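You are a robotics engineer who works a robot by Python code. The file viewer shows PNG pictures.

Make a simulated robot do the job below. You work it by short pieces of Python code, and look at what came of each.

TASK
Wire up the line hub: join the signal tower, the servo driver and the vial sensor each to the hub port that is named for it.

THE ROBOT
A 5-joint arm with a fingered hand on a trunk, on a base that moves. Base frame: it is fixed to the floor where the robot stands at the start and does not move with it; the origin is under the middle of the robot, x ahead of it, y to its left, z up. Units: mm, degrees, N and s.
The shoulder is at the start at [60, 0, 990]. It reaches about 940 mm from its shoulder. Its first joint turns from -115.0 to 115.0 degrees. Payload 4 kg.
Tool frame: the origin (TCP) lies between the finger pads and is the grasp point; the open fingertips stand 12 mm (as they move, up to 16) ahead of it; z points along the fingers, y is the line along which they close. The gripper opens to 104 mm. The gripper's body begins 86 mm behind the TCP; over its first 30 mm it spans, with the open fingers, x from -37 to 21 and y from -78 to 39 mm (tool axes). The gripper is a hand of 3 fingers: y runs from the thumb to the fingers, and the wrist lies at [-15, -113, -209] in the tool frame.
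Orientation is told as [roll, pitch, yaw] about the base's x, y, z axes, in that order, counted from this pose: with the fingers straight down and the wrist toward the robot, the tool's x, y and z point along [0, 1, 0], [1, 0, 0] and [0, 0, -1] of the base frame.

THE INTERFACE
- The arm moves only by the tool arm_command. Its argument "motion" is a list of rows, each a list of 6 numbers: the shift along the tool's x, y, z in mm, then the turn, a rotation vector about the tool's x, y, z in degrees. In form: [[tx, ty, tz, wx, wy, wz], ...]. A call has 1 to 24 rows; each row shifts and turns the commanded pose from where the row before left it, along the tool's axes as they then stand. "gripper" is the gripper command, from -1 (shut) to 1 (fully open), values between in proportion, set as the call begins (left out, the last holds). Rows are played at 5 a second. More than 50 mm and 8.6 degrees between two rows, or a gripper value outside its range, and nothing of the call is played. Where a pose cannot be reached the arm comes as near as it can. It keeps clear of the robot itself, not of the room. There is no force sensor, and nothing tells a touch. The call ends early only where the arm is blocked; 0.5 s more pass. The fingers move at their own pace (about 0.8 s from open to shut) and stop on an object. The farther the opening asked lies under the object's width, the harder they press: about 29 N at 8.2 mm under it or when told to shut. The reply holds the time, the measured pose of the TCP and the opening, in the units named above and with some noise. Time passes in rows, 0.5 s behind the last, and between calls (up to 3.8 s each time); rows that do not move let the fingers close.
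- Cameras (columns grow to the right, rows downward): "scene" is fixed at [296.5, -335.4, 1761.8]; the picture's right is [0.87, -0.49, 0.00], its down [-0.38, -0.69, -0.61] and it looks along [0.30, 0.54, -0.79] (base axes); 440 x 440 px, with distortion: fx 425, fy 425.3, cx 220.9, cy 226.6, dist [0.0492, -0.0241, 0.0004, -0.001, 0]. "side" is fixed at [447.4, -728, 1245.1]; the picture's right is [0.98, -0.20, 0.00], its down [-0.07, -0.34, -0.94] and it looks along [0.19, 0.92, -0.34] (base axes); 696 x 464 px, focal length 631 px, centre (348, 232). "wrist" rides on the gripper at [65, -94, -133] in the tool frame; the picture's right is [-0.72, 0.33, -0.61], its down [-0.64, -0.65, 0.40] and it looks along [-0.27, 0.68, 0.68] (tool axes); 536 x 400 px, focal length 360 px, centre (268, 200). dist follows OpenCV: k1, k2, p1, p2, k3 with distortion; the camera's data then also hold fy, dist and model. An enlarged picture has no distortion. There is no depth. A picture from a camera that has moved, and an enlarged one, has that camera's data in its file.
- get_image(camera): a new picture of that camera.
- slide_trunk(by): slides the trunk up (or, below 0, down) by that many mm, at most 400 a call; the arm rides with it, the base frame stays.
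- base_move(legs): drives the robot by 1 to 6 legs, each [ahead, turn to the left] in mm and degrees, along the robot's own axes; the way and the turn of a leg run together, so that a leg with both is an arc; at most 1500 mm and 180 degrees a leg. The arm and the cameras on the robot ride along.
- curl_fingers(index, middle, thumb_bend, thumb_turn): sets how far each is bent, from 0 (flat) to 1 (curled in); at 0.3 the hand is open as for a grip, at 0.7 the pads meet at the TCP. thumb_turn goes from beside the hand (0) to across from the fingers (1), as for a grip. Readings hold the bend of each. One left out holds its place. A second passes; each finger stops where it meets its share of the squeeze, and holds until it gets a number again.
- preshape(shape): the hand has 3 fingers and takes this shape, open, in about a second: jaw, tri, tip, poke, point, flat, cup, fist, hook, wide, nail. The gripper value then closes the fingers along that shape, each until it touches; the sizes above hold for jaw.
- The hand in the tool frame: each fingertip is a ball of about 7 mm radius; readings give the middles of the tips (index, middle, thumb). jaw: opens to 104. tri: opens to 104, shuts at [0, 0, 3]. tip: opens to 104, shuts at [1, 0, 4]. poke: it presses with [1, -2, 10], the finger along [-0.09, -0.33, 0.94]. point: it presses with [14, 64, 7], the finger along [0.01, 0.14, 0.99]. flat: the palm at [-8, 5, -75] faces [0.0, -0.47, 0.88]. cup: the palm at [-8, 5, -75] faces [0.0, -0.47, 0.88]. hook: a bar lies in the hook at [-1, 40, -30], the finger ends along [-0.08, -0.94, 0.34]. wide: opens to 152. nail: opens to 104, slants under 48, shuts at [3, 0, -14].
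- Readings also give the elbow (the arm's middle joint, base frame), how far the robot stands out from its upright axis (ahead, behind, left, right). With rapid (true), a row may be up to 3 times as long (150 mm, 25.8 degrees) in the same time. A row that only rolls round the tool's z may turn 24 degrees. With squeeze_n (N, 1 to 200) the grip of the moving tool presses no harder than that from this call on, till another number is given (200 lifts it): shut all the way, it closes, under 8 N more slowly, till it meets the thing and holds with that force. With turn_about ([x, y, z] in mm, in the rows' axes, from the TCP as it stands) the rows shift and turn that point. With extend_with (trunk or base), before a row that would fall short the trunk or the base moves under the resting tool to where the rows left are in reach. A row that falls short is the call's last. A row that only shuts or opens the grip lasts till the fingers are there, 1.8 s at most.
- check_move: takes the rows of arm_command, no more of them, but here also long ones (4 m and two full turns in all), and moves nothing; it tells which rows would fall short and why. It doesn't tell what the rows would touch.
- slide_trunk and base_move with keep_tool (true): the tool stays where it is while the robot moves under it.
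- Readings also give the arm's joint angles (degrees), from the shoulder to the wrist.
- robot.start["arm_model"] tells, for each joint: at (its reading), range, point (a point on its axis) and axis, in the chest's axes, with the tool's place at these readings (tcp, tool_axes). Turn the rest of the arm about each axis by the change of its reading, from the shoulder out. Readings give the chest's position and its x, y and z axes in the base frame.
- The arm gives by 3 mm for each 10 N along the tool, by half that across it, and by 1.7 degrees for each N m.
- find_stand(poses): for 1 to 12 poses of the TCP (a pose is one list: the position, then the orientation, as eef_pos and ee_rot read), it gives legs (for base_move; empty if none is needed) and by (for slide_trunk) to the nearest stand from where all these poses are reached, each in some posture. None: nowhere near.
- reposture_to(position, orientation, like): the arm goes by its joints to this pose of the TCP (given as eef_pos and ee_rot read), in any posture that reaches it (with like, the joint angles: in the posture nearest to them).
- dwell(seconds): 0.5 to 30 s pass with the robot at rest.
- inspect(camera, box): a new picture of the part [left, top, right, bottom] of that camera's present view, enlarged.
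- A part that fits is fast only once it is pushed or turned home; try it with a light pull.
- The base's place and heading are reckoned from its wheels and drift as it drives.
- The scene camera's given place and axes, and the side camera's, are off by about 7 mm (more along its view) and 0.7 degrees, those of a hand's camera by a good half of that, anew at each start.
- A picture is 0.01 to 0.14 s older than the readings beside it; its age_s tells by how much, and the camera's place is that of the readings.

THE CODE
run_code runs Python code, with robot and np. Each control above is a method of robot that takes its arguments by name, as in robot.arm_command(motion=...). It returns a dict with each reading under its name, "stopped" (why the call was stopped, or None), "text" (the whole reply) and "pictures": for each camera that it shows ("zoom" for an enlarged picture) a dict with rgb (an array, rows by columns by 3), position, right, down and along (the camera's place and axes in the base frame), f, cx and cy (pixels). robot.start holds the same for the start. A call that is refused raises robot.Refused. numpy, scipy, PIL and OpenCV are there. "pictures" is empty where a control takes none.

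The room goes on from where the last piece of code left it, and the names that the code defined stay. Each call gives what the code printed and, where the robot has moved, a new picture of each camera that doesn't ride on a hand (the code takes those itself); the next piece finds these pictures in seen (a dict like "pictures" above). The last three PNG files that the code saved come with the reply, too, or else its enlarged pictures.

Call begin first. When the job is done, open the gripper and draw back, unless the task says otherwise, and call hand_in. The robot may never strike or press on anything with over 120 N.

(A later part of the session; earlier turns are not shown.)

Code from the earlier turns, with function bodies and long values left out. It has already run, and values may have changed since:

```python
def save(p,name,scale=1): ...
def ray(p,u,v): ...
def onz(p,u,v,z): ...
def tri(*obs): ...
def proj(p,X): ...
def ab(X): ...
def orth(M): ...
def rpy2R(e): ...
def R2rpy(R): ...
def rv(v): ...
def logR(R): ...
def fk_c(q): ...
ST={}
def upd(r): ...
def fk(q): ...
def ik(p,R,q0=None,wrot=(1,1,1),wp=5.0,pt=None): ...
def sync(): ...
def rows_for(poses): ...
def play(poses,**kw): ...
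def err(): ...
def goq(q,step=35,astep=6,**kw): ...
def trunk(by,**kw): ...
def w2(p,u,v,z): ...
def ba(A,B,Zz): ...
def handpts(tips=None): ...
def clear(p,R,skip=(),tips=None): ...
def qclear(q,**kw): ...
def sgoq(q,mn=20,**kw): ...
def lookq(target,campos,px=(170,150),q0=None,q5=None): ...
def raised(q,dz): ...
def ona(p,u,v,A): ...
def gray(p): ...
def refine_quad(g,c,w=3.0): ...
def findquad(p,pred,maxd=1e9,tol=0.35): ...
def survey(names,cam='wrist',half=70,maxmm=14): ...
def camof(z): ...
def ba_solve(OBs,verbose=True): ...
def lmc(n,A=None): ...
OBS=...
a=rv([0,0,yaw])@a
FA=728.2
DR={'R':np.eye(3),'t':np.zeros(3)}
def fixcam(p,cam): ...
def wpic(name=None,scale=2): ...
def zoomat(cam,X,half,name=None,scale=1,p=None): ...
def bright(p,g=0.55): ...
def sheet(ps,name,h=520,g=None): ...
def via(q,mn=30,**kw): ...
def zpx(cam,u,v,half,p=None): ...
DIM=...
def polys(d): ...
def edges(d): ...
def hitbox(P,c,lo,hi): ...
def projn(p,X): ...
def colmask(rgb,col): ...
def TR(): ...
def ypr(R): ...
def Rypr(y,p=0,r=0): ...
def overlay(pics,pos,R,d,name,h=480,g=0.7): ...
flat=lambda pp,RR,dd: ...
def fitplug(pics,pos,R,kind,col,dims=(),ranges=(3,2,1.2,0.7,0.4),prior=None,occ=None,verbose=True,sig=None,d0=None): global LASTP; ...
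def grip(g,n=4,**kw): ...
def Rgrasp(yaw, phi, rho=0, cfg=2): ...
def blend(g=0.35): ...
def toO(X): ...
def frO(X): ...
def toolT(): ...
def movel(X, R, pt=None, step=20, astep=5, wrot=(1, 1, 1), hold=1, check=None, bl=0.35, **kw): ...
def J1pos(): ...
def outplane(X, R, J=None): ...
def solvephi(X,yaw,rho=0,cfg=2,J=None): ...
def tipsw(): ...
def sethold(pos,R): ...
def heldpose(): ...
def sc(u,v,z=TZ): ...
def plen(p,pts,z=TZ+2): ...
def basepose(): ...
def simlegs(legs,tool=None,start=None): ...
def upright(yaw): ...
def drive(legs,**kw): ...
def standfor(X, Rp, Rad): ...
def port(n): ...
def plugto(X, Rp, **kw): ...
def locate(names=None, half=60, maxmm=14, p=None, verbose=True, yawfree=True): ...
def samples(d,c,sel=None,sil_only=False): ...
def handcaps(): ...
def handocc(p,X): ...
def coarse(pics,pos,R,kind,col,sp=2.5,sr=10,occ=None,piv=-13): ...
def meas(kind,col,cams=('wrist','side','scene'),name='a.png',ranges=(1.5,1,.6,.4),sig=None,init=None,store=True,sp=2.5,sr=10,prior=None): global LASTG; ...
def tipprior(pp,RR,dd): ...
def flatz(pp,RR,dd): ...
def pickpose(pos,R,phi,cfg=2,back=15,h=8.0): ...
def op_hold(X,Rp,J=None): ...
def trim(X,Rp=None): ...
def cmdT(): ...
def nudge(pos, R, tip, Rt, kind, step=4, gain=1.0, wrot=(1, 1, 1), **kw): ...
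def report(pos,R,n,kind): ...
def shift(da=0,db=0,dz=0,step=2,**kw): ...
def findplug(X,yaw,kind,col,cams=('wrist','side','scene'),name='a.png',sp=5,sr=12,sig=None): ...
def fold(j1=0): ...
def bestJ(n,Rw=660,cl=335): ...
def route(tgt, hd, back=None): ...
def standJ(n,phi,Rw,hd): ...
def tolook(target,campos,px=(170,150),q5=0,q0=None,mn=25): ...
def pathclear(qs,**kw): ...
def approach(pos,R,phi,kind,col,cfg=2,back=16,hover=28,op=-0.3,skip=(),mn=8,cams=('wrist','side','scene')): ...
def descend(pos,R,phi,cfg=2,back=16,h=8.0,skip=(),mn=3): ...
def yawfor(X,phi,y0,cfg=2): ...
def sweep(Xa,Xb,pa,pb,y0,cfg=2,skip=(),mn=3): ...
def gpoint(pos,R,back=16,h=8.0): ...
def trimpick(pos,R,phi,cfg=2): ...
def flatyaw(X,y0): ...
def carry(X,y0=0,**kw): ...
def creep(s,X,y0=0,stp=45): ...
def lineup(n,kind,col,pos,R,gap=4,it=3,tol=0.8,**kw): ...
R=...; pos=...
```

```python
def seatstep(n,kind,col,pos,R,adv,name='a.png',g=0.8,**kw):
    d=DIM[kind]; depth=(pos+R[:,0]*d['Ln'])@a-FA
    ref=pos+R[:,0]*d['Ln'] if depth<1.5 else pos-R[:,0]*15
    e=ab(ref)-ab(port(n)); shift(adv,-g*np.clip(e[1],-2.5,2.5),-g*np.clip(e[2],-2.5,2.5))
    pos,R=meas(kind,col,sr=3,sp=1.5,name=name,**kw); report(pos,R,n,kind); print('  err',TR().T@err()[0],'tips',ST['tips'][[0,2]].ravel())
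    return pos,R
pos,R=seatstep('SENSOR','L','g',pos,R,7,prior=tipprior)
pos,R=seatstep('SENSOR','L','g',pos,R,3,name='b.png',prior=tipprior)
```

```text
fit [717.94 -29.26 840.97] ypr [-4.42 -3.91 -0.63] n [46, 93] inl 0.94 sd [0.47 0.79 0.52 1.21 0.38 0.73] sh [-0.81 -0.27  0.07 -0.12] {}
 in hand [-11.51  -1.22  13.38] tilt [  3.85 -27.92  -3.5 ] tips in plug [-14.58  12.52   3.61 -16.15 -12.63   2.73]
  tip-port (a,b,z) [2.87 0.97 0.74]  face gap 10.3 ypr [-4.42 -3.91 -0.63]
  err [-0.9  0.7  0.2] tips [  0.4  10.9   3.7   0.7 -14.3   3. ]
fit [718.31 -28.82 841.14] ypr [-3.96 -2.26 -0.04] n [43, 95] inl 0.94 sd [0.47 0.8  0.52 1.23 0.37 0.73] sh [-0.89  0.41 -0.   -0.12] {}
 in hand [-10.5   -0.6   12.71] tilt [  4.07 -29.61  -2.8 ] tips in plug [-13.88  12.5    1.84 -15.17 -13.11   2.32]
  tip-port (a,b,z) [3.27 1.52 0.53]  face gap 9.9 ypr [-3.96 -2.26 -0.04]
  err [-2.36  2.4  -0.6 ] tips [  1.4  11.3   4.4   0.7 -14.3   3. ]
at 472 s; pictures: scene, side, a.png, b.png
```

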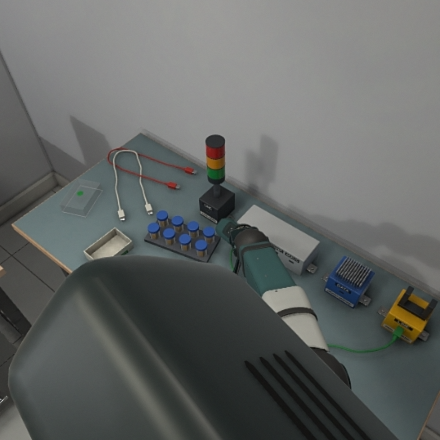

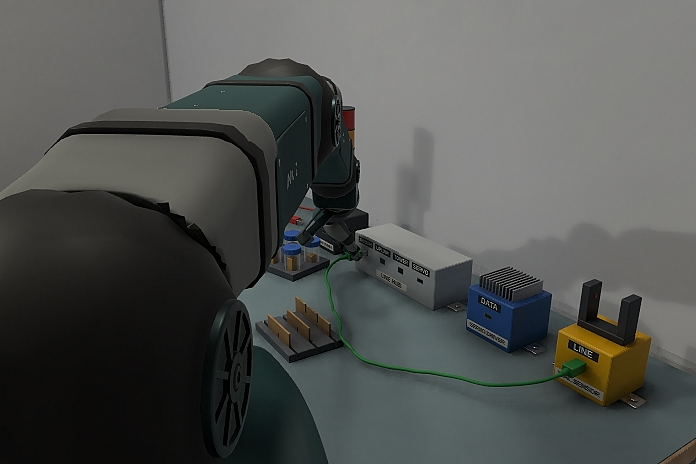

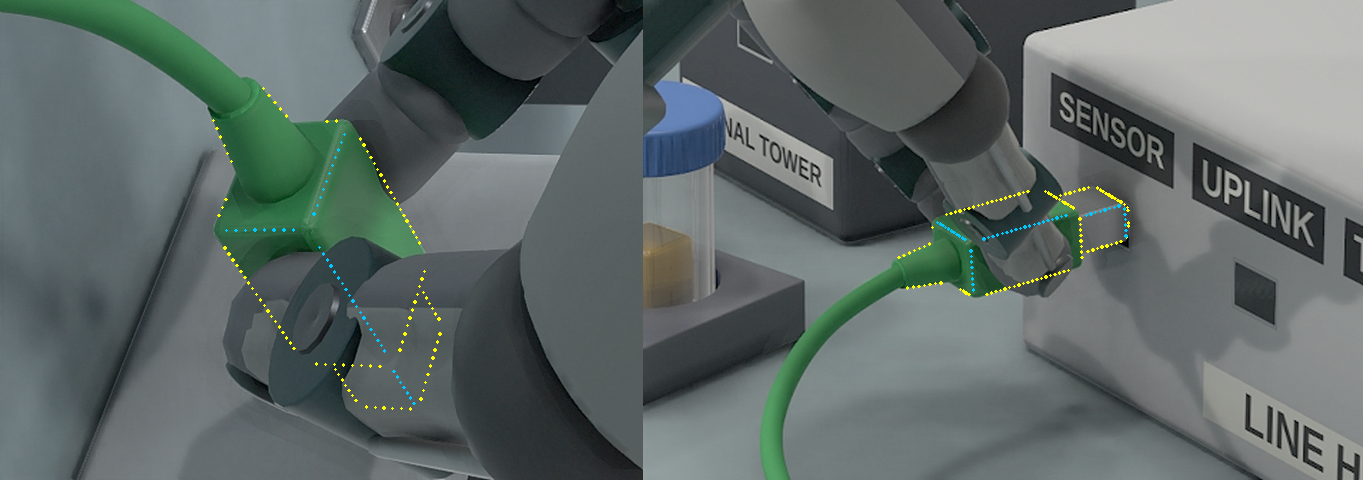

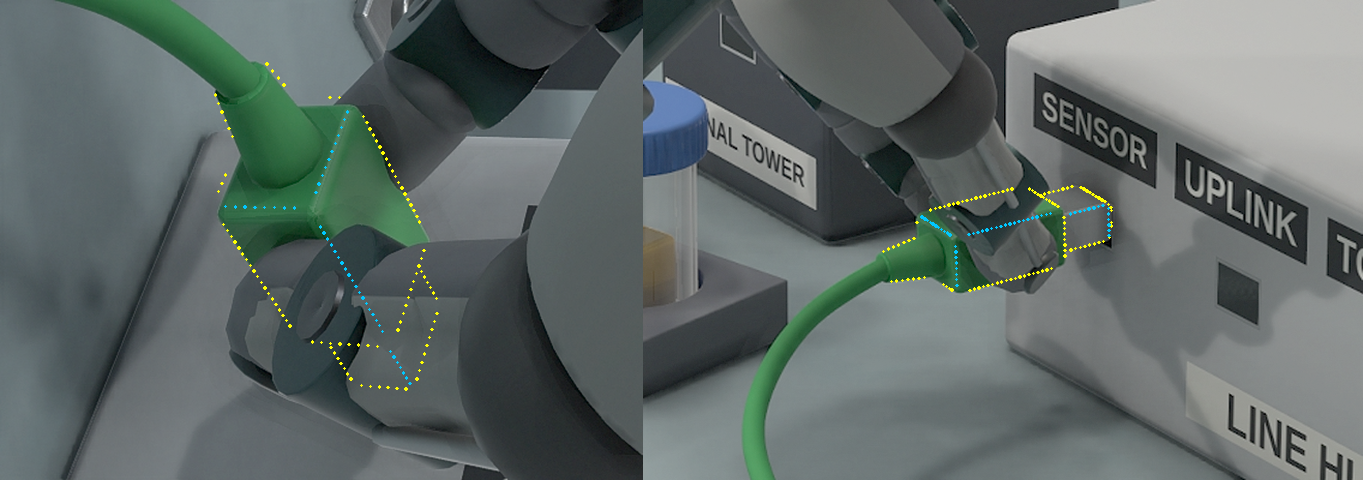

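```python
z1=zoomat('side',port('SENSOR'),16)
shift(-4,2.0,-0.5); 
z2=zoomat('side',port('SENSOR'),16); z3=zoomat('scene',port('SENSOR'),16)
sheet([z1,z2,z3],'b.png',480,g=.6); wpic('c.png')
DR['t']=DR['t']+DR['R']@ba(1.89,2.21,0)
pos,R=meas('L','g',sr=3,sp=1.5,prior=tipprior); report(pos,R,'SENSOR','L'); print(TR().T@err()[0])
```

```text
fit [715.32 -32.15 841.12] ypr [-7.64 -4.43 -0.78] n [49, 95] inl 0.92 sd [0.46 0.8  0.52 1.1  0.4  0.75] sh [ 0.3  -0.71  0.11  0.06] {}
 in hand [-12.34  -2.02  13.53] tilt [  0.91 -27.33  -3.89] tips in plug [-16.6   12.73   2.58 -16.23 -12.71   2.61]
  tip-port (a,b,z) [ 0.17 -2.65  1.01]  face gap 12.9 ypr [-7.64 -4.43 -0.78]
[-1.36  0.89 -0.3 ]
at 476 s; pictures: scene, side, b.png, c.png, a.png
```

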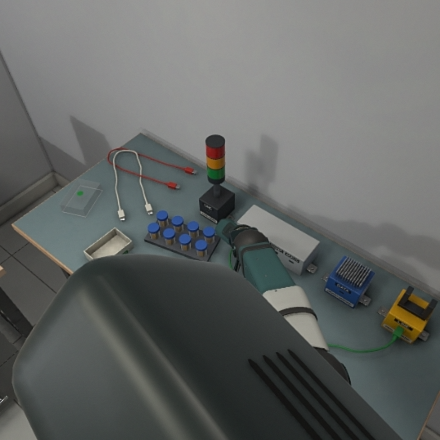

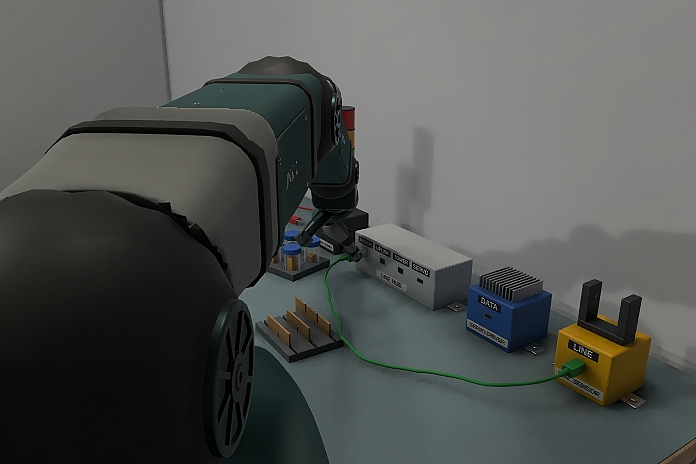

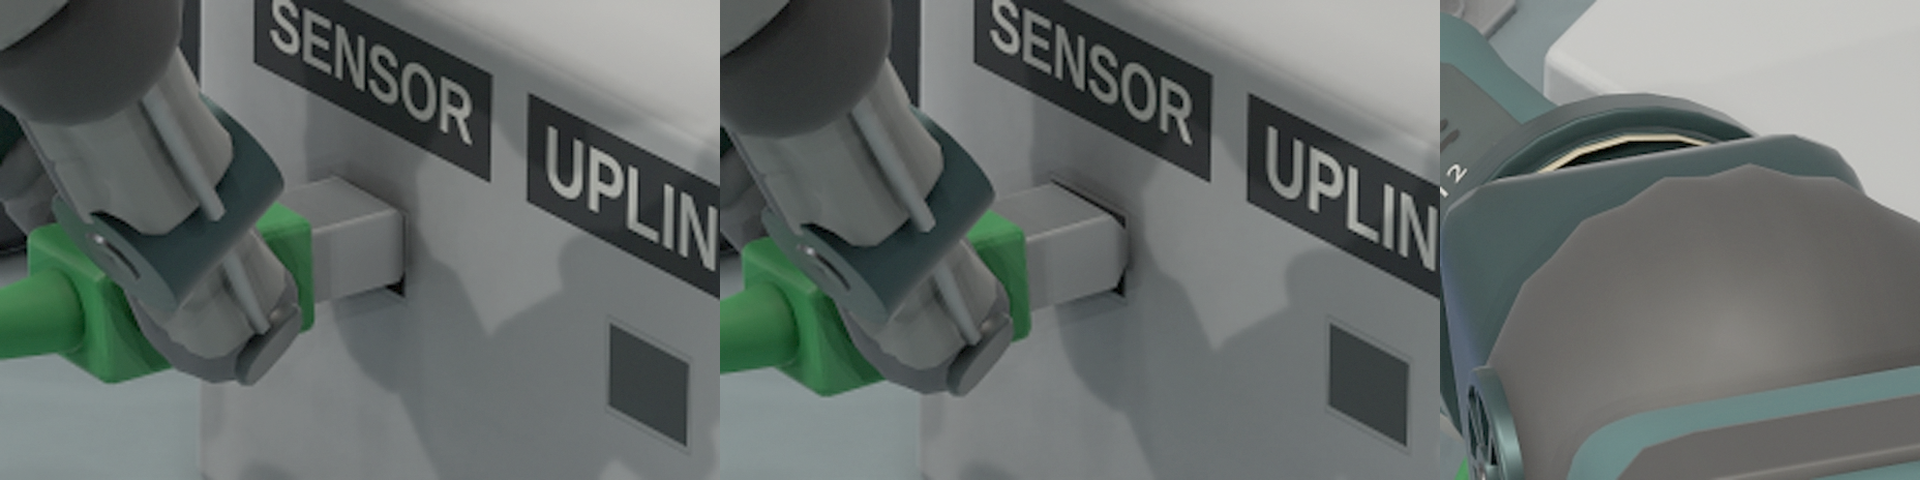

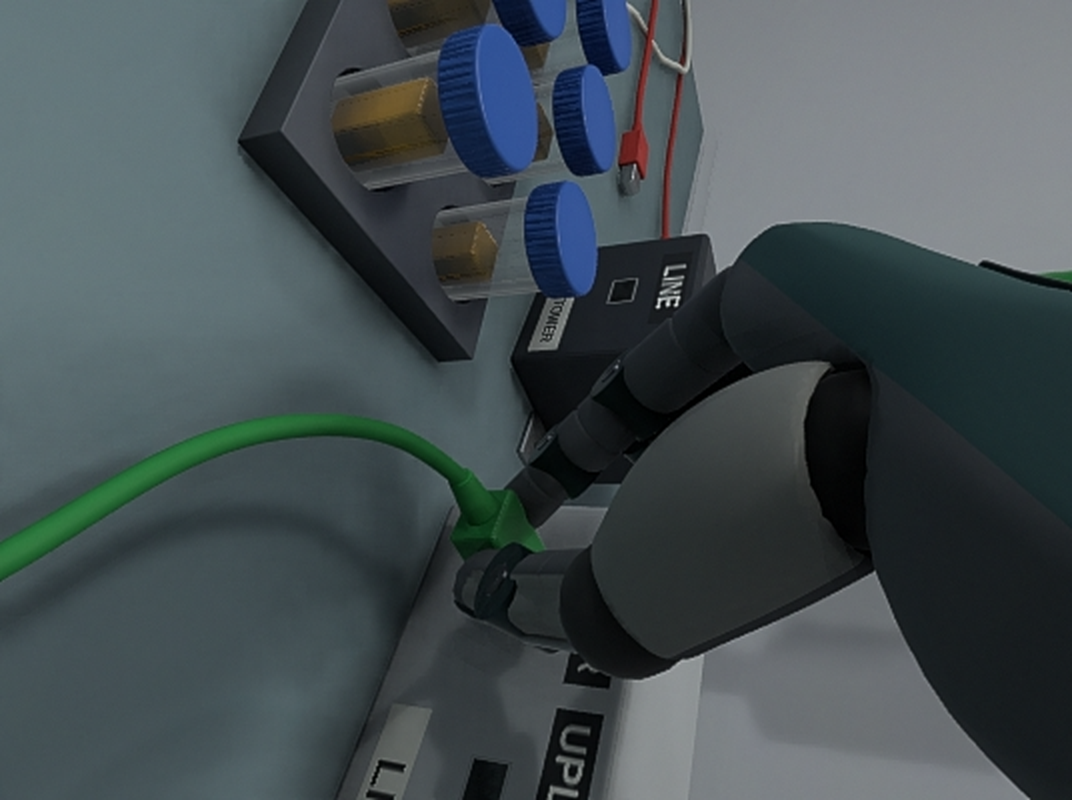

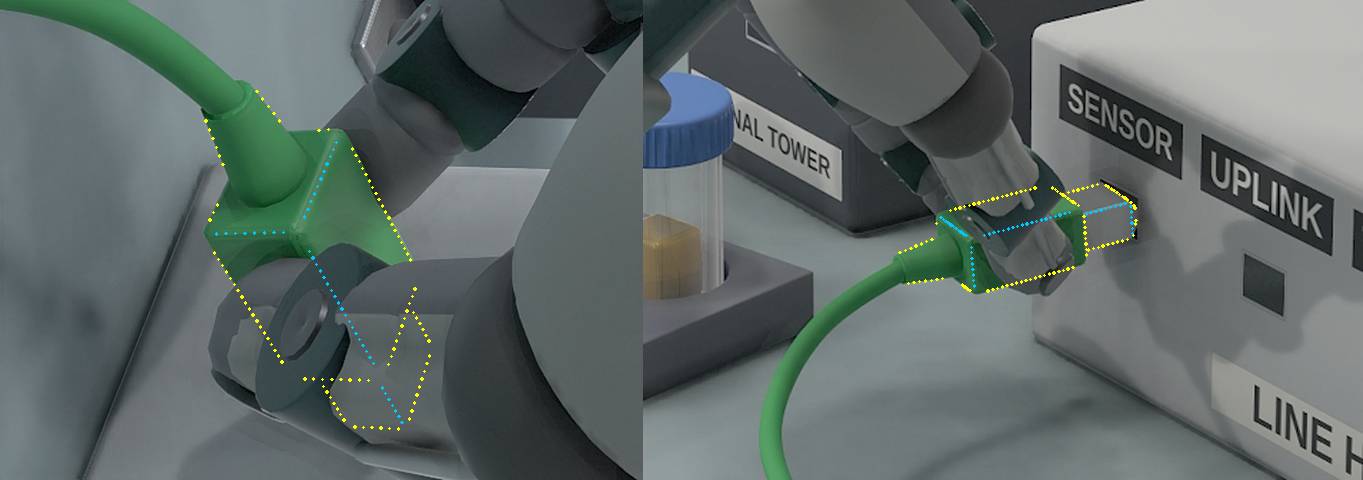

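```python
for i in range(3):
    e=nudge(pos,R,port('SENSOR')-a*1.5+[0,0,-0.2],Rypr(0),'L',gain=0.3 if i==0 else 0); 
    pos,R=meas('L','g',sr=3,sp=1.2,prior=tipprior); report(pos,R,'SENSOR','L')
    d=ab(pos+R[:,0]*13.2)-ab(port('SENSOR'))
    if np.abs(d[1:]).max()<0.7: break
z1=zoomat('side',port('SENSOR'),16)
pos,R=seatstep('SENSOR','L','g',pos,R,6,prior=tipprior)
z2=zoomat('side',port('SENSOR'),16); sheet([z1,z2],'b.png',480,g=.6)
```

```text
fit [714.84 -30.96 840.77] ypr [-5.81 -6.01 -1.11] n [43, 87] inl 0.91 sd [0.47 0.83 0.53 1.19 0.42 0.78] sh [ 0.33 -0.9   0.12  0.06] {}
 in hand [-13.93  -2.52  11.88] tilt [  1.91 -25.74  -3.18] tips in plug [-16.75  13.02   1.47 -17.56 -12.76   0.46]
  tip-port (a,b,z) [-0.3  -1.03  1.02]  face gap 13.4 ypr [-5.81 -6.01 -1.11]
fit [713.45 -30.23 839.27] ypr [-5.57 -5.73 -1.12] n [45, 88] inl 0.90 sd [0.47 0.82 0.53 1.2  0.41 0.78] sh [ 0.3  -0.33  0.04  0.05] {}
 in hand [-13.14  -2.4   12.33] tilt [  2.13 -26.02  -3.3 ] tips in plug [-16.2   12.9    2.15 -17.09 -12.87   1.09]
  tip-port (a,b,z) [-1.68 -0.25 -0.54]  face gap 14.8 ypr [-5.57 -5.73 -1.12]
fit [718.39 -28.97 839.75] ypr [-4.78 -3.49  0.41] n [46, 93] inl 0.98 sd [0.46 0.81 0.53 1.15 0.39 0.7 ] sh [-0.23 -0.6   0.06 -0.05] {}
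 in hand [-12.05  -2.39  13.14] tilt [  2.04 -28.41  -1.37] tips in plug [-15.52  13.12   2.32 -16.73 -12.66   2.02]
  tip-port (a,b,z) [ 3.32  1.19 -0.58]  face gap 9.8 ypr [-4.78 -3.49  0.41]
  err [-0.9  0.7  0.1] tips [  0.9  10.4   3.8   1.3 -15.4   3.3]
at 480 s; pictures: scene, side, a.png, b.png
```

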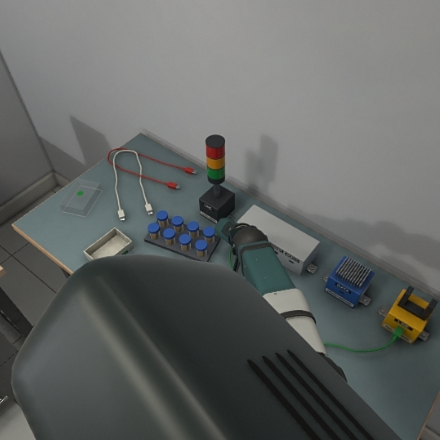

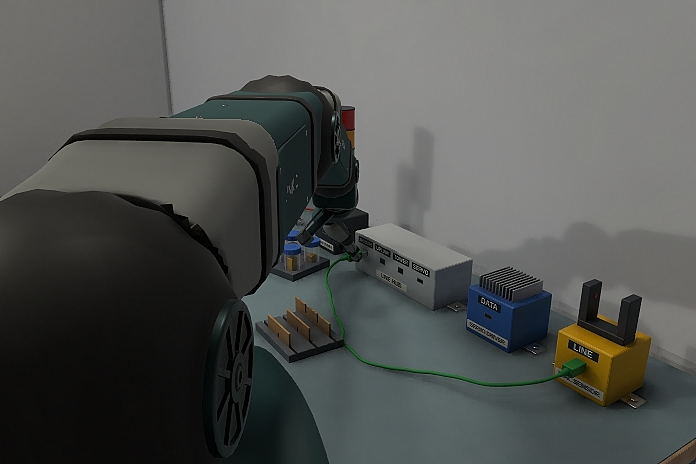

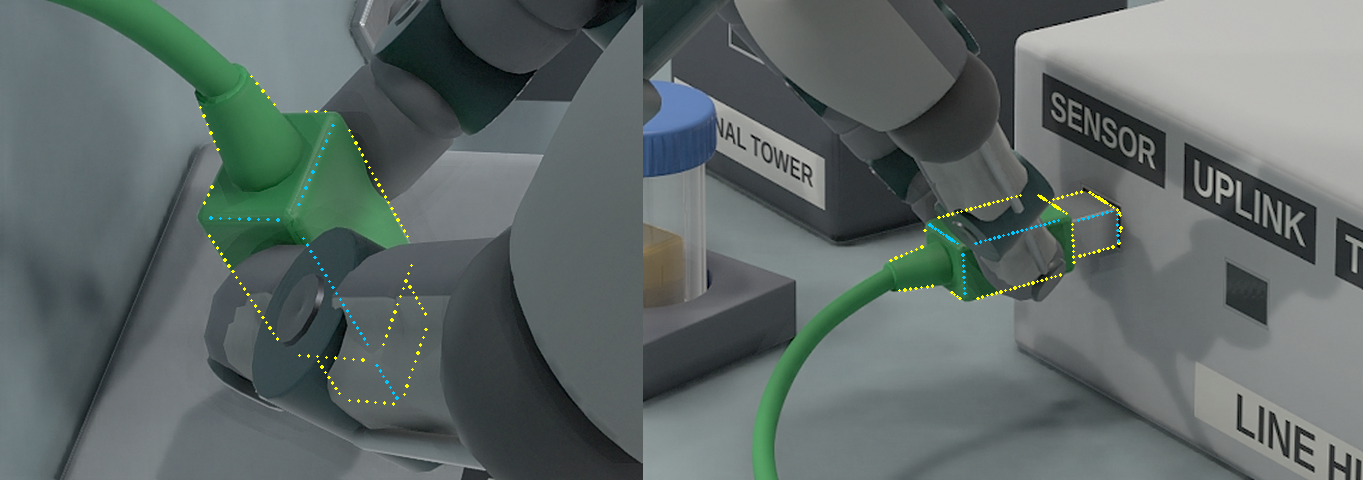

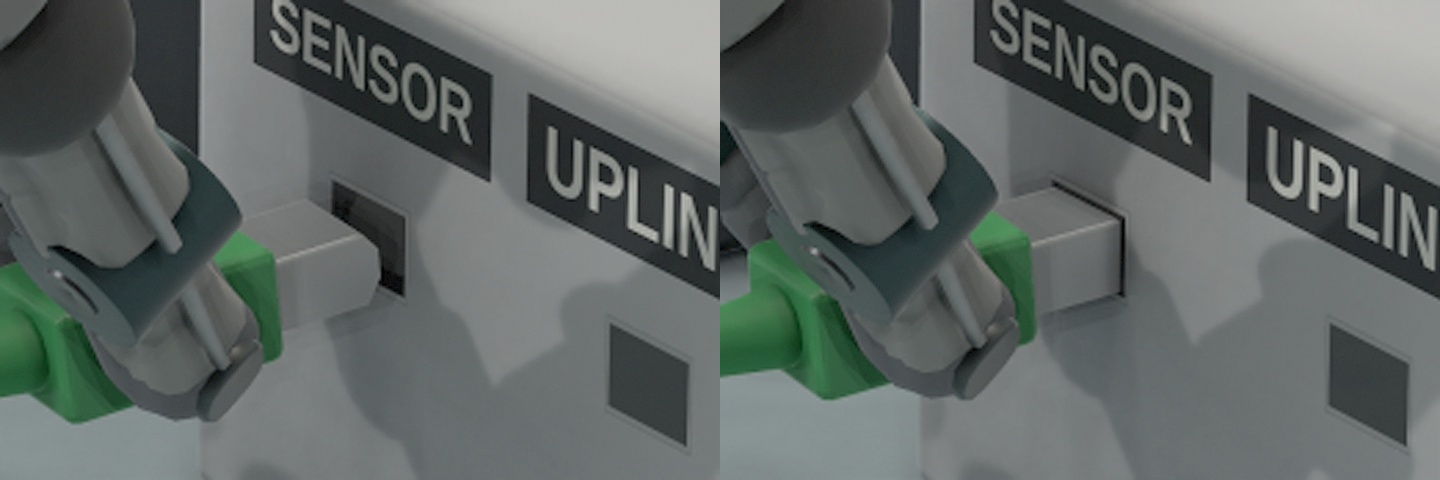

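```python
pos,R=seatstep('SENSOR','L','g',pos,R,2.5,g=0.7,prior=tipprior)
pos,R=seatstep('SENSOR','L','g',pos,R,3,g=0.5,name='b.png',prior=tipprior)
zoomat('side',port('SENSOR'),16,'c.png')
```

```text
fit [719.34 -29.53 840.23] ypr [-1.68 -0.17  0.09] n [47, 85] inl 0.96 sd [0.46 0.78 0.51 1.13 0.34 0.66] sh [-0.18  0.29 -0.02 -0.02] {}
 in hand [-10.17  -1.27  14.23] tilt [  5.46 -31.62  -1.88] tips in plug [-13.95  12.7    3.39 -16.56 -12.97   2.89]
  tip-port (a,b,z) [ 4.34  1.33 -0.86]  face gap 8.9 ypr [-1.68 -0.17  0.09]
  err [-1.51  0.53  0.9 ] tips [  0.9  10.4   3.8   1.3 -15.4   3.3]
fit [721.94 -30.54 840.92] ypr [-0.94 -0.27  0.03] n [46, 72] inl 0.94 sd [0.47 0.81 0.53 1.2  0.48 0.82] sh [-0.56 -0.25  0.03 -0.09] {}
 in hand [-11.23  -1.22  12.26] tilt [  6.18 -31.72  -1.82] tips in plug [-13.65  12.89   1.13 -16.17 -12.7    1.49]
  tip-port (a,b,z) [ 6.94  0.5  -0.14]  face gap 6.3 ypr [-0.94 -0.27  0.03]
  err [-1.79  0.64 -1.1 ] tips [  0.9  10.4   3.8   0.5 -15.3   2.8]
at 482 s; pictures: scene, side, a.png, b.png, c.png
```

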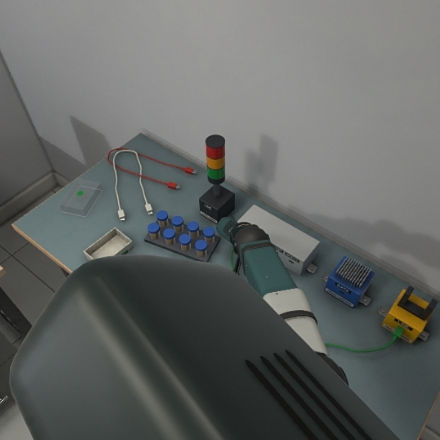

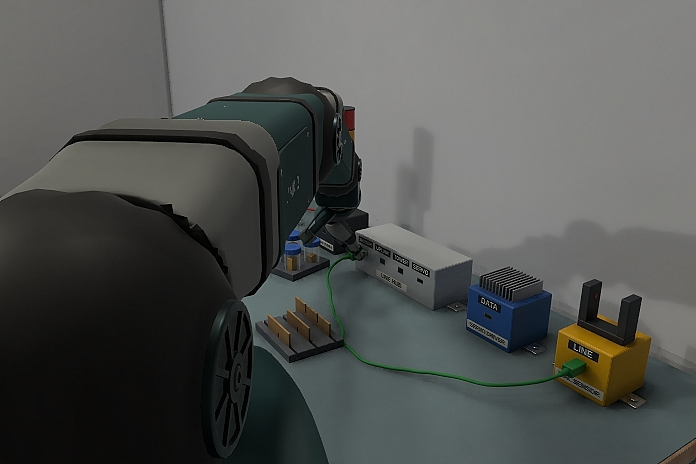

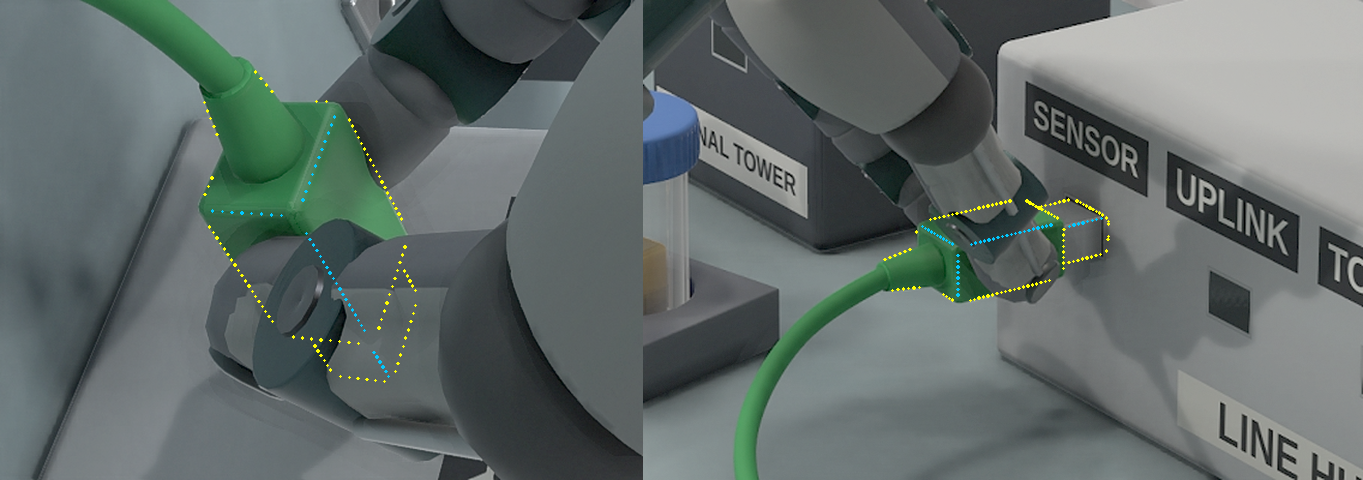

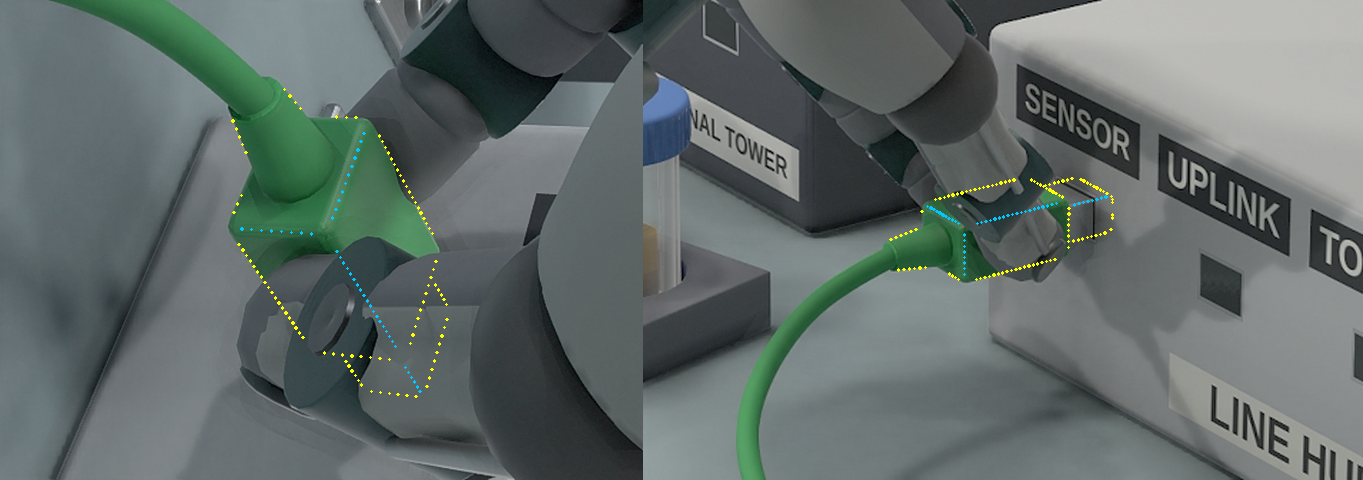

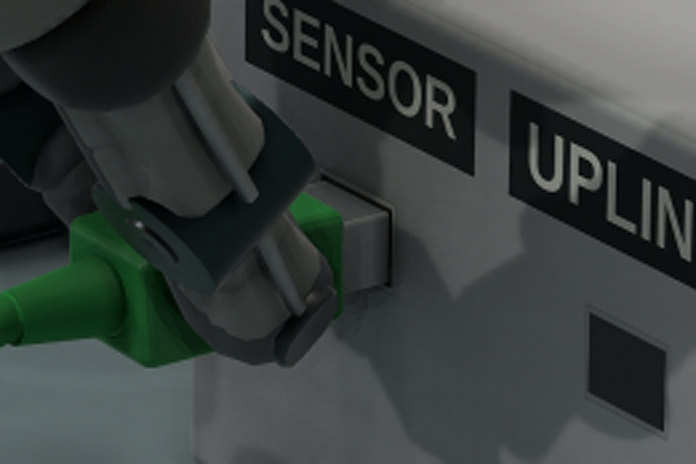

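```python
def socketprior(n):
    def f(pp,RR,dd):
        e=ab(pp+RR[:,0]*3)-ab(port(n)); return np.r_[e[1:]/0.3,ypr(RR)/2.0]
    return f
def pushhome(n,kind,col,pos,R,steps=(4,3,2.5,2,2),sq=28):
    grip(-1,n=4,squeeze_n=sq); gaps=[]
    for s in steps:
        shift(s); pos,R=meas(kind,col,sr=2,sp=1.5,prior=socketprior(n)); gaps.append(FA-pos@a)
        print('  gap %.1f'%gaps[-1],'err',TR().T@err()[0],'tips',ST['tips'][[0,2]].ravel())
        if len(gaps)>1 and gaps[-2]<1.0: break
    return pos,R
pos,R=pushhome('SENSOR','L','g',pos,R)
zoomat('side',port('SENSOR'),16,'c.png')
```

```text
fit [722.82 -31.04 841.29] ypr [-2.49  1.1  -0.03] n [44, 66] inl 1.00 sd [0.46 0.38 0.25 1.01 0.46 0.78] sh [-0.23  0.63 -0.    0.18] {}
 in hand [-10.2   -1.72  12.63] tilt [  4.98 -33.28  -2.27] tips in plug [-14.1   11.66   0.34 -15.2  -12.46   1.18]
  gap 5.4 err [-4.21  0.57  0.1 ] tips [  2.2   9.    4.5   0.9 -15.1   3.4]
fit [723.06 -31.05 841.25] ypr [-2.92  1.12 -0.16] n [40, 64] inl 0.96 sd [0.46 0.38 0.25 1.06 0.48 0.8 ] sh [0.21 0.18 0.03 0.15] {}
 in hand [-9.8  -3.87 11.21] tilt [  4.38 -33.29  -1.94] tips in plug [-12.95  13.66  -0.62 -15.02 -10.28  -0.07]
  gap 5.1 err [-5.64  2.58 -0.9 ] tips [  2.2   9.    4.5   2.1 -15.    3.1]
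fit [723.17 -31.1  841.22] ypr [-2.76  1.24 -0.06] n [39, 62] inl 0.96 sd [0.47 0.39 0.25 1.1  0.52 0.89] sh [ 0.94 -0.3   0.04  0.2 ] {}
 in hand [-8.52 -3.94 11.5 ] tilt [  4.41 -33.43  -1.72] tips in plug [-11.99  13.69   0.26 -15.53  -9.95   0.31]
  gap 5.0 err [-7.07  2.52  0.  ] tips [  2.2   9.    4.5   3.6 -14.8   2.8]
fit [724.59 -31.03 841.17] ypr [-3.07  0.85 -0.59] n [47, 66] inl 0.89 sd [0.48 0.39 0.25 1.23 0.55 0.88] sh [1.01 0.22 0.03 0.19] {}
 in hand [-6.71 -2.29 12.33] tilt [  4.63 -32.9   -2.31] tips in plug [-11.06  11.89   2.11 -14.55 -11.75   1.97]
  gap 3.6 err [-6.73  0.76  1.6 ] tips [  2.2   9.    4.5   3.6 -14.8   2.8]
fit [725.02 -31.03 841.23] ypr [-3.05  0.71 -0.07] n [44, 56] inl 0.95 sd [0.48 0.39 0.25 1.22 0.53 0.89] sh [ 0.03 -0.09  0.09  0.14] {}
 in hand [-7.45 -3.69 11.5 ] tilt [  4.32 -33.29  -2.05] tips in plug [-11.19  13.31   0.93 -15.38 -11.09   0.49]
  gap 3.2 err [-8.4   2.21  0.6 ] tips [  2.2   9.    4.5   4.4 -15.6   2.7]
at 487 s; pictures: scene, side, a.png, c.png
```

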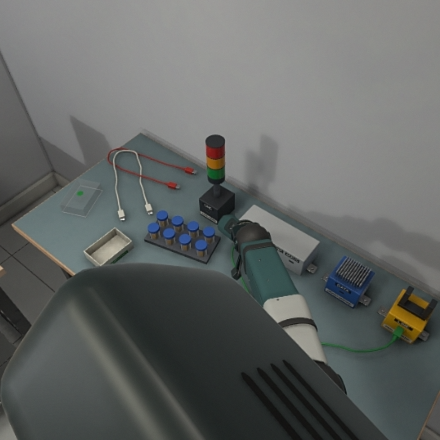

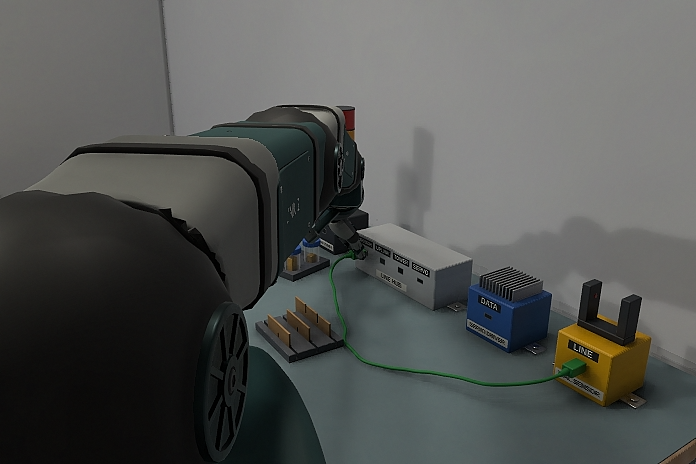

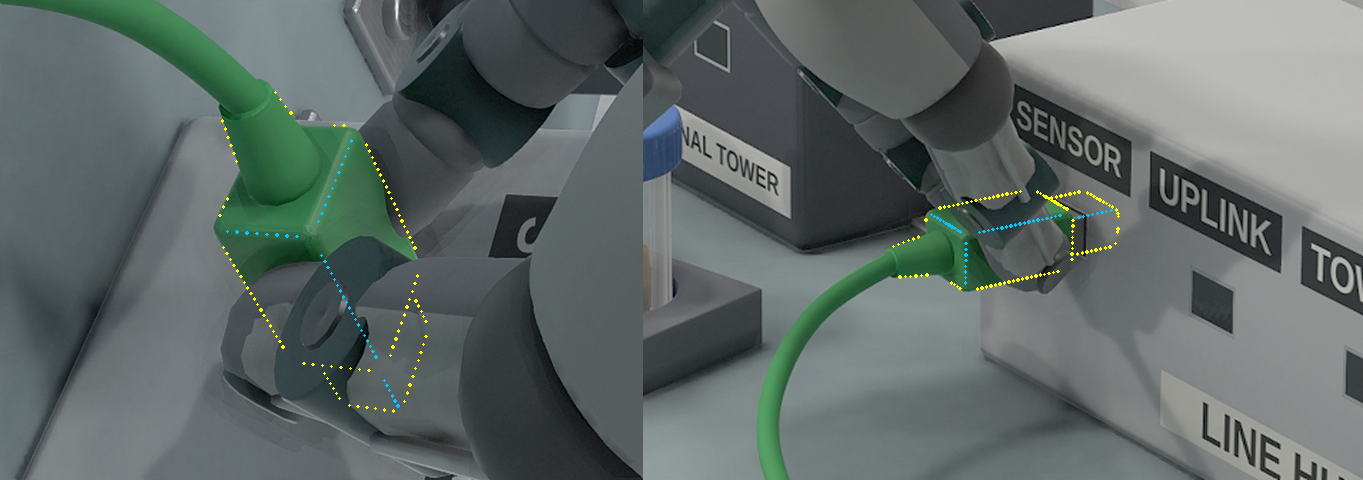

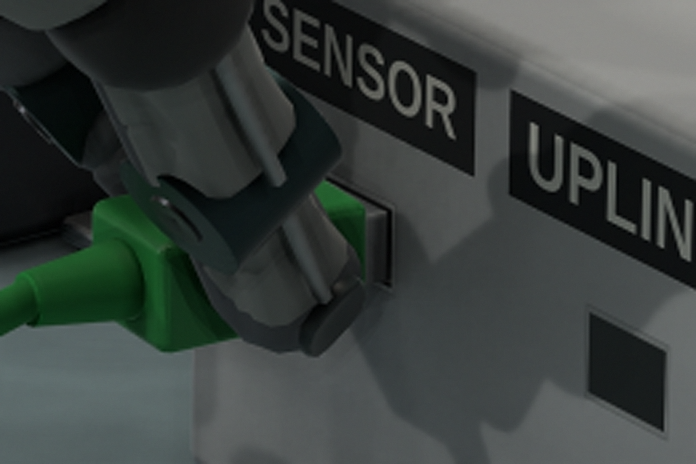

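```python
print(ST['q'])
for da,db in[(0,-2.0),(0.5,-1.5),(1.5,-1.0)]:
    shift(da,db); pos,R=meas('L','g',sr=2,sp=1.5,prior=socketprior('SENSOR')); print('  gap %.1f'%(FA-pos@a),'err',TR().T@err()[0],ST['q'])
    if FA-pos@a<0.8: break
zoomat('side',port('SENSOR'),16,'c.png')
```

```text
[-73.7  86.8  23.7  20.6 -45.4]
fit [727.43 -31.16 841.19] ypr [-2.04  1.37  1.07] n [46, 50] inl 0.95 sd [0.48 0.38 0.25 1.16 0.55 0.84] sh [ 0.89  0.02 -0.04  0.11] {}
 in hand [-6.58 -2.54 12.47] tilt [  4.94 -34.15  -1.02] tips in plug [-10.83  12.38   1.83 -15.53 -11.94   1.73]
  gap 0.8 err [-5.84  2.88  1.8 ] [-73.6  85.7  25.6  19.3 -45.4]
at 488 s; pictures: scene, side, a.png, c.png
```

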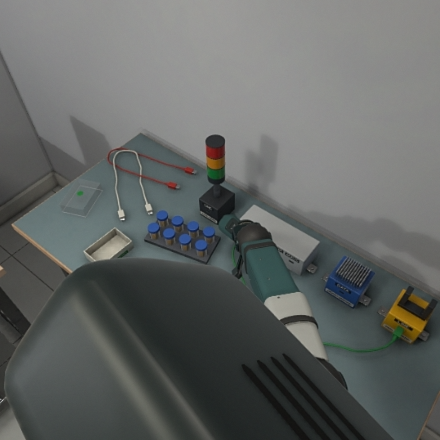

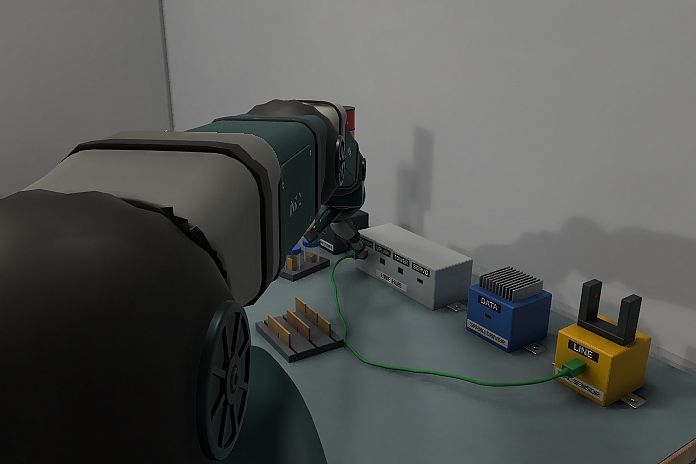

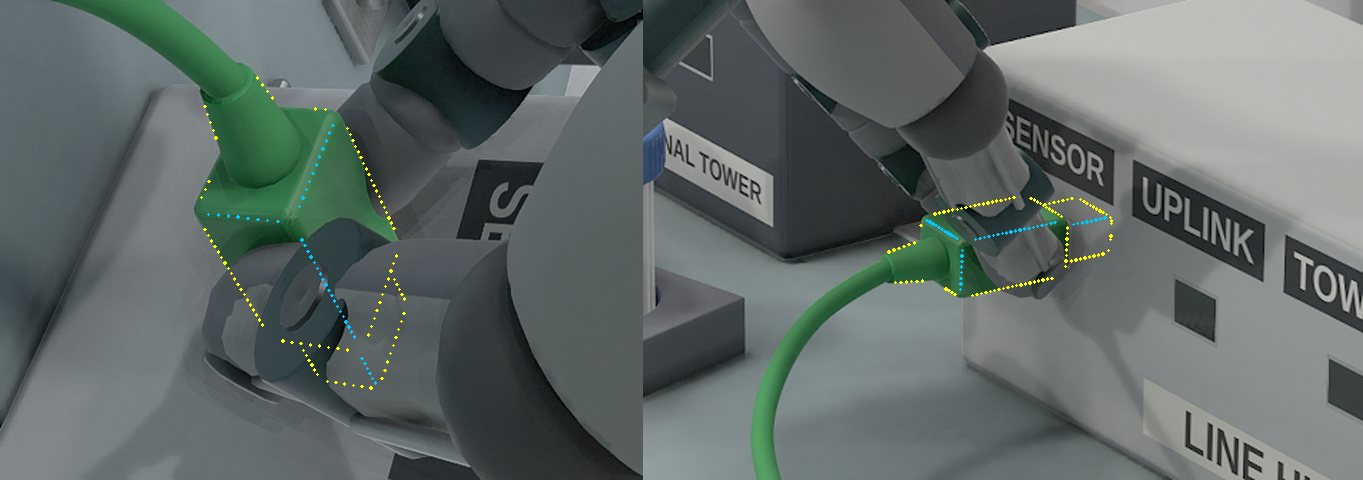

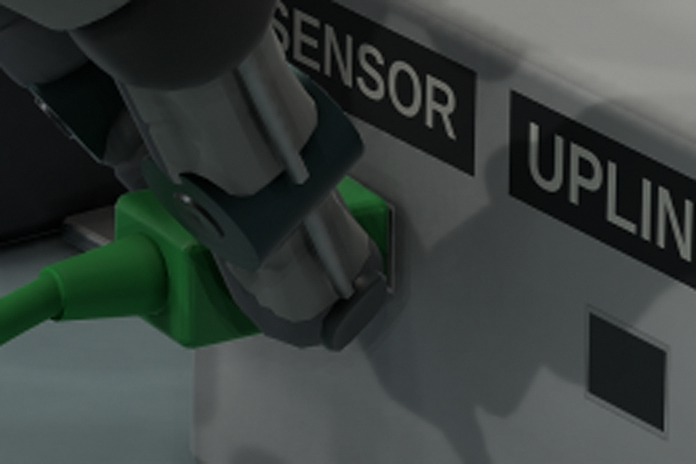

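```python
for da,db in[(1.2,-1.0),(1.2,-0.5)]:
    shift(da,db); pos,R=meas('L','g',sr=2,sp=1.5,prior=socketprior('SENSOR'),name=None); print('  gap %.1f'%(FA-pos@a),'err',TR().T@err()[0],ST['q'])
def release(n,kind,col,pull=4):
    e=TR().T@err()[0]; shift(e[0]-1.5,e[1],e[2]); z1=zoomat('side',port(n),16)
    grip(-1,n=4,squeeze_n=2); shift(-pull); print('pull err',TR().T@err()[0])
    r=grip(-0.4,squeeze_n=13); print(r['finger_gap'])
    shift(-12,0,22,step=10); shift(-30,0,45,step=20)
    pos,R=meas(kind,col,sr=2,sp=1.5,init=(port(n),Rypr(0)),store=False,prior=socketprior(n)); report(pos,R,n,kind)
    sheet([z1,zoomat('side',port(n),16),zoomat('wrist',port(n),45)],'c.png',440,g=.6)
release('SENSOR','L','g')
```

```text
fit [727.42 -31.19 841.17] ypr [-1.82  1.54  0.75] n [48, 55] inl 0.96 sd [0.47 0.38 0.25 1.19 0.58 0.82] sh [ 0.9  -0.02 -0.04  0.06] {}
 in hand [-6.48 -2.44 12.45] tilt [  5.4  -34.39  -1.43] tips in plug [-10.71  12.3    1.89 -13.82 -12.04   2.54]
  gap 0.8 err [-6.98  3.79  1.8 ] [-73.5  85.7  25.8  19.2 -45.4]
fit [727.37 -31.2  841.18] ypr [-1.49  1.59  0.72] n [45, 47] inl 0.93 sd [0.46 0.38 0.25 1.22 0.57 0.8 ] sh [ 0.87 -0.07 -0.02  0.08] {}
 in hand [-6.15 -2.45 12.11] tilt [  5.58 -34.44  -1.35] tips in plug [-10.19  12.32   1.78 -14.77 -10.97   1.23]
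  gap 0.8 err [-7.77  4.23  1.7 ] [-73.5  86.3  24.7  19.9 -45.5]
pull err [-0.52 -0.98  0.3 ]
30.8
fit [728.15 -31.09 841.18] ypr [-1.75  0.51 -0.79] n [120, 111] inl 0.99 sd [0.43 0.35 0.25 0.55 0.31 0.34] sh [-0.1  -0.59  0.18  0.08] {}
  tip-port (a,b,z) [13.14 -0.24 -0.07]  face gap 0.1 ypr [-1.75  0.51 -0.79]
at 496 s; pictures: scene, side, a.png, c.png
```

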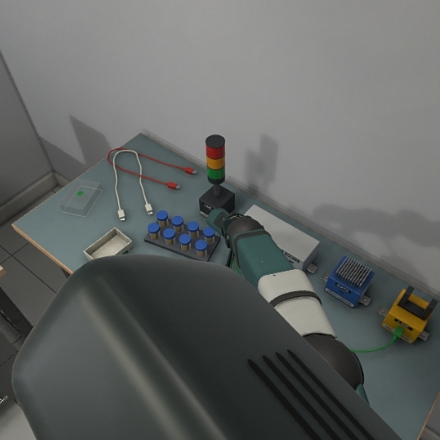

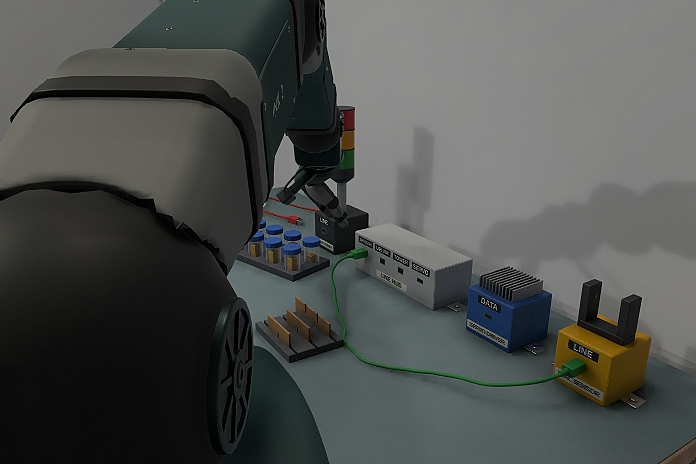

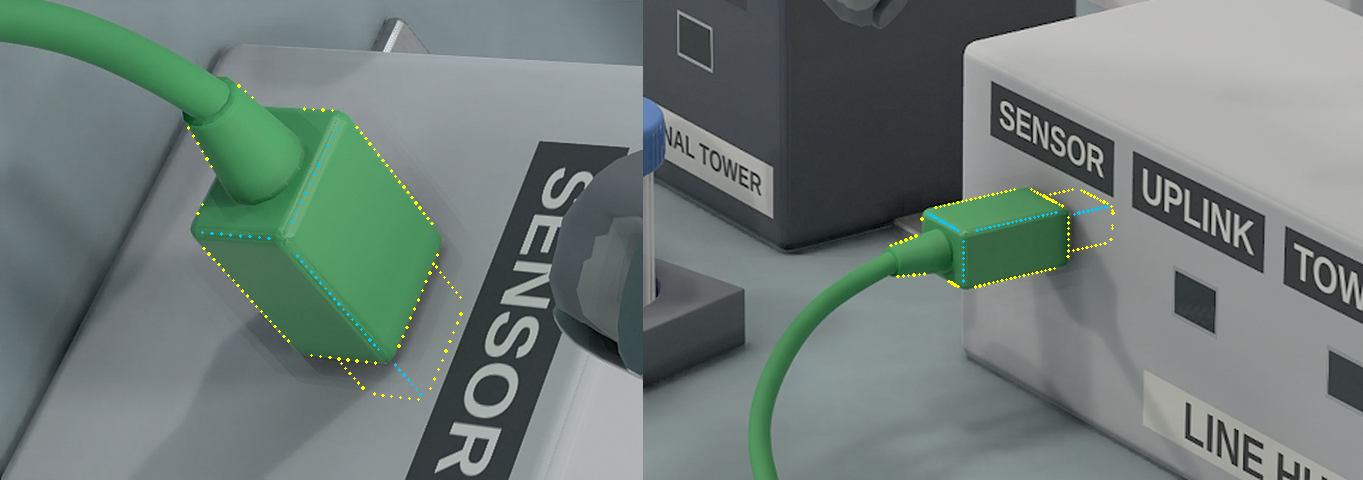

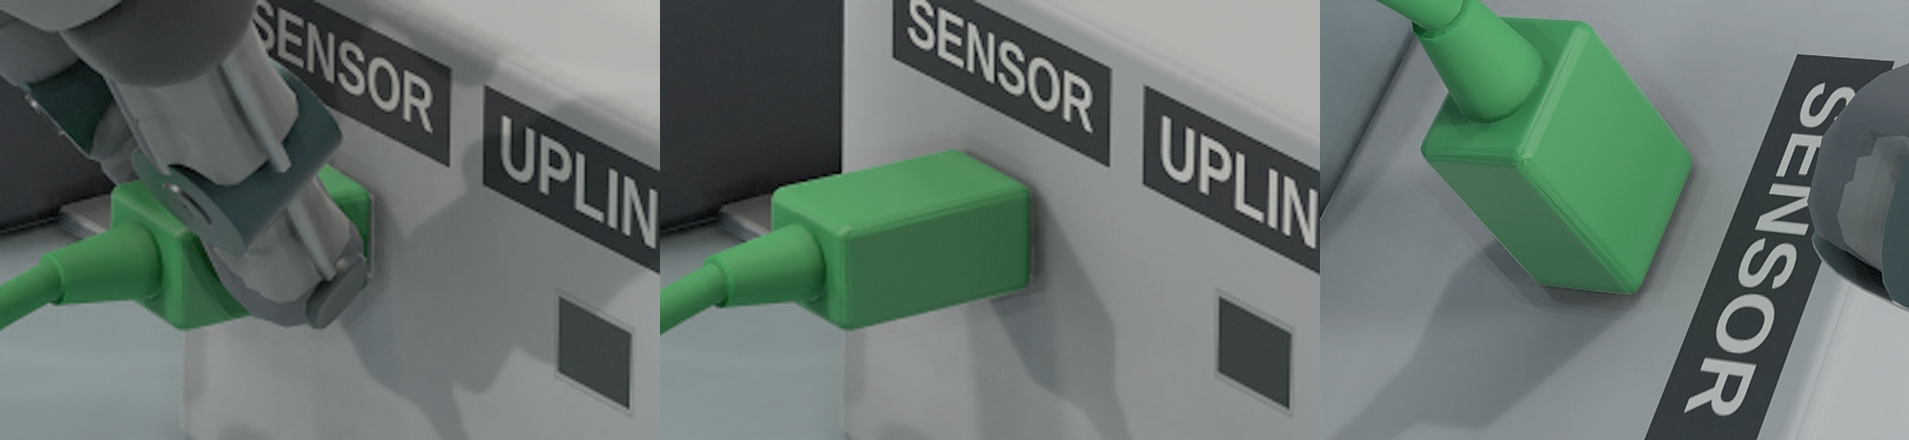

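```python
OBS['plug_SENSOR']=(690,728,-40,-23,848); OBS['tray']=(475,564,-218,-98,845)
sync(); movel(ba(600,-150,1000),toolT()[1],check=(20,())); fold(-60); trunk(130)
legs=route((20,110),50); print(legs); simlegs(legs); drive(legs[:2]); 
sync(); goq([75,5,118,57,0]); drive(legs[2:])
X=ba(520,30,1000); movel(X,Rgrasp(-40,solvephi(X,-40)),check=(20,())); locate(); wpic('a.png')
```

```text
fold clear (163.0, 'tip2', 'tray')
[(0, np.float64(120.95036627871087)), (np.float64(742.6040932129209), 0), (0, np.float64(-46.292556714582076))]
end [ 20. 110.  50.] min dist {'tabletop': 267, 'legR': 320, 'ltable': 347} 
stopped stopped in leg 2: the robot was blocked (the scanner: something stands in the base's way); the commanded pose is now the measured one ["stopped in leg 2: the robot was blocked (the scanner: something stands in the base's way); the commanded pose is now the measured one"] base [  96.09 -614.71   95.54] q [-60.2   5.1 117.9  57.1   0. ] tool [-231.84 -429.02 1202.  ]
stopped None [] base [  95.37 -619.48   49.44] q [ 74.7   5.2 118.1  56.6   0.3] tool [ 460.44 -708.34 1199.1 ]
no landmarks
at 529 s; pictures: scene, side, a.png
```

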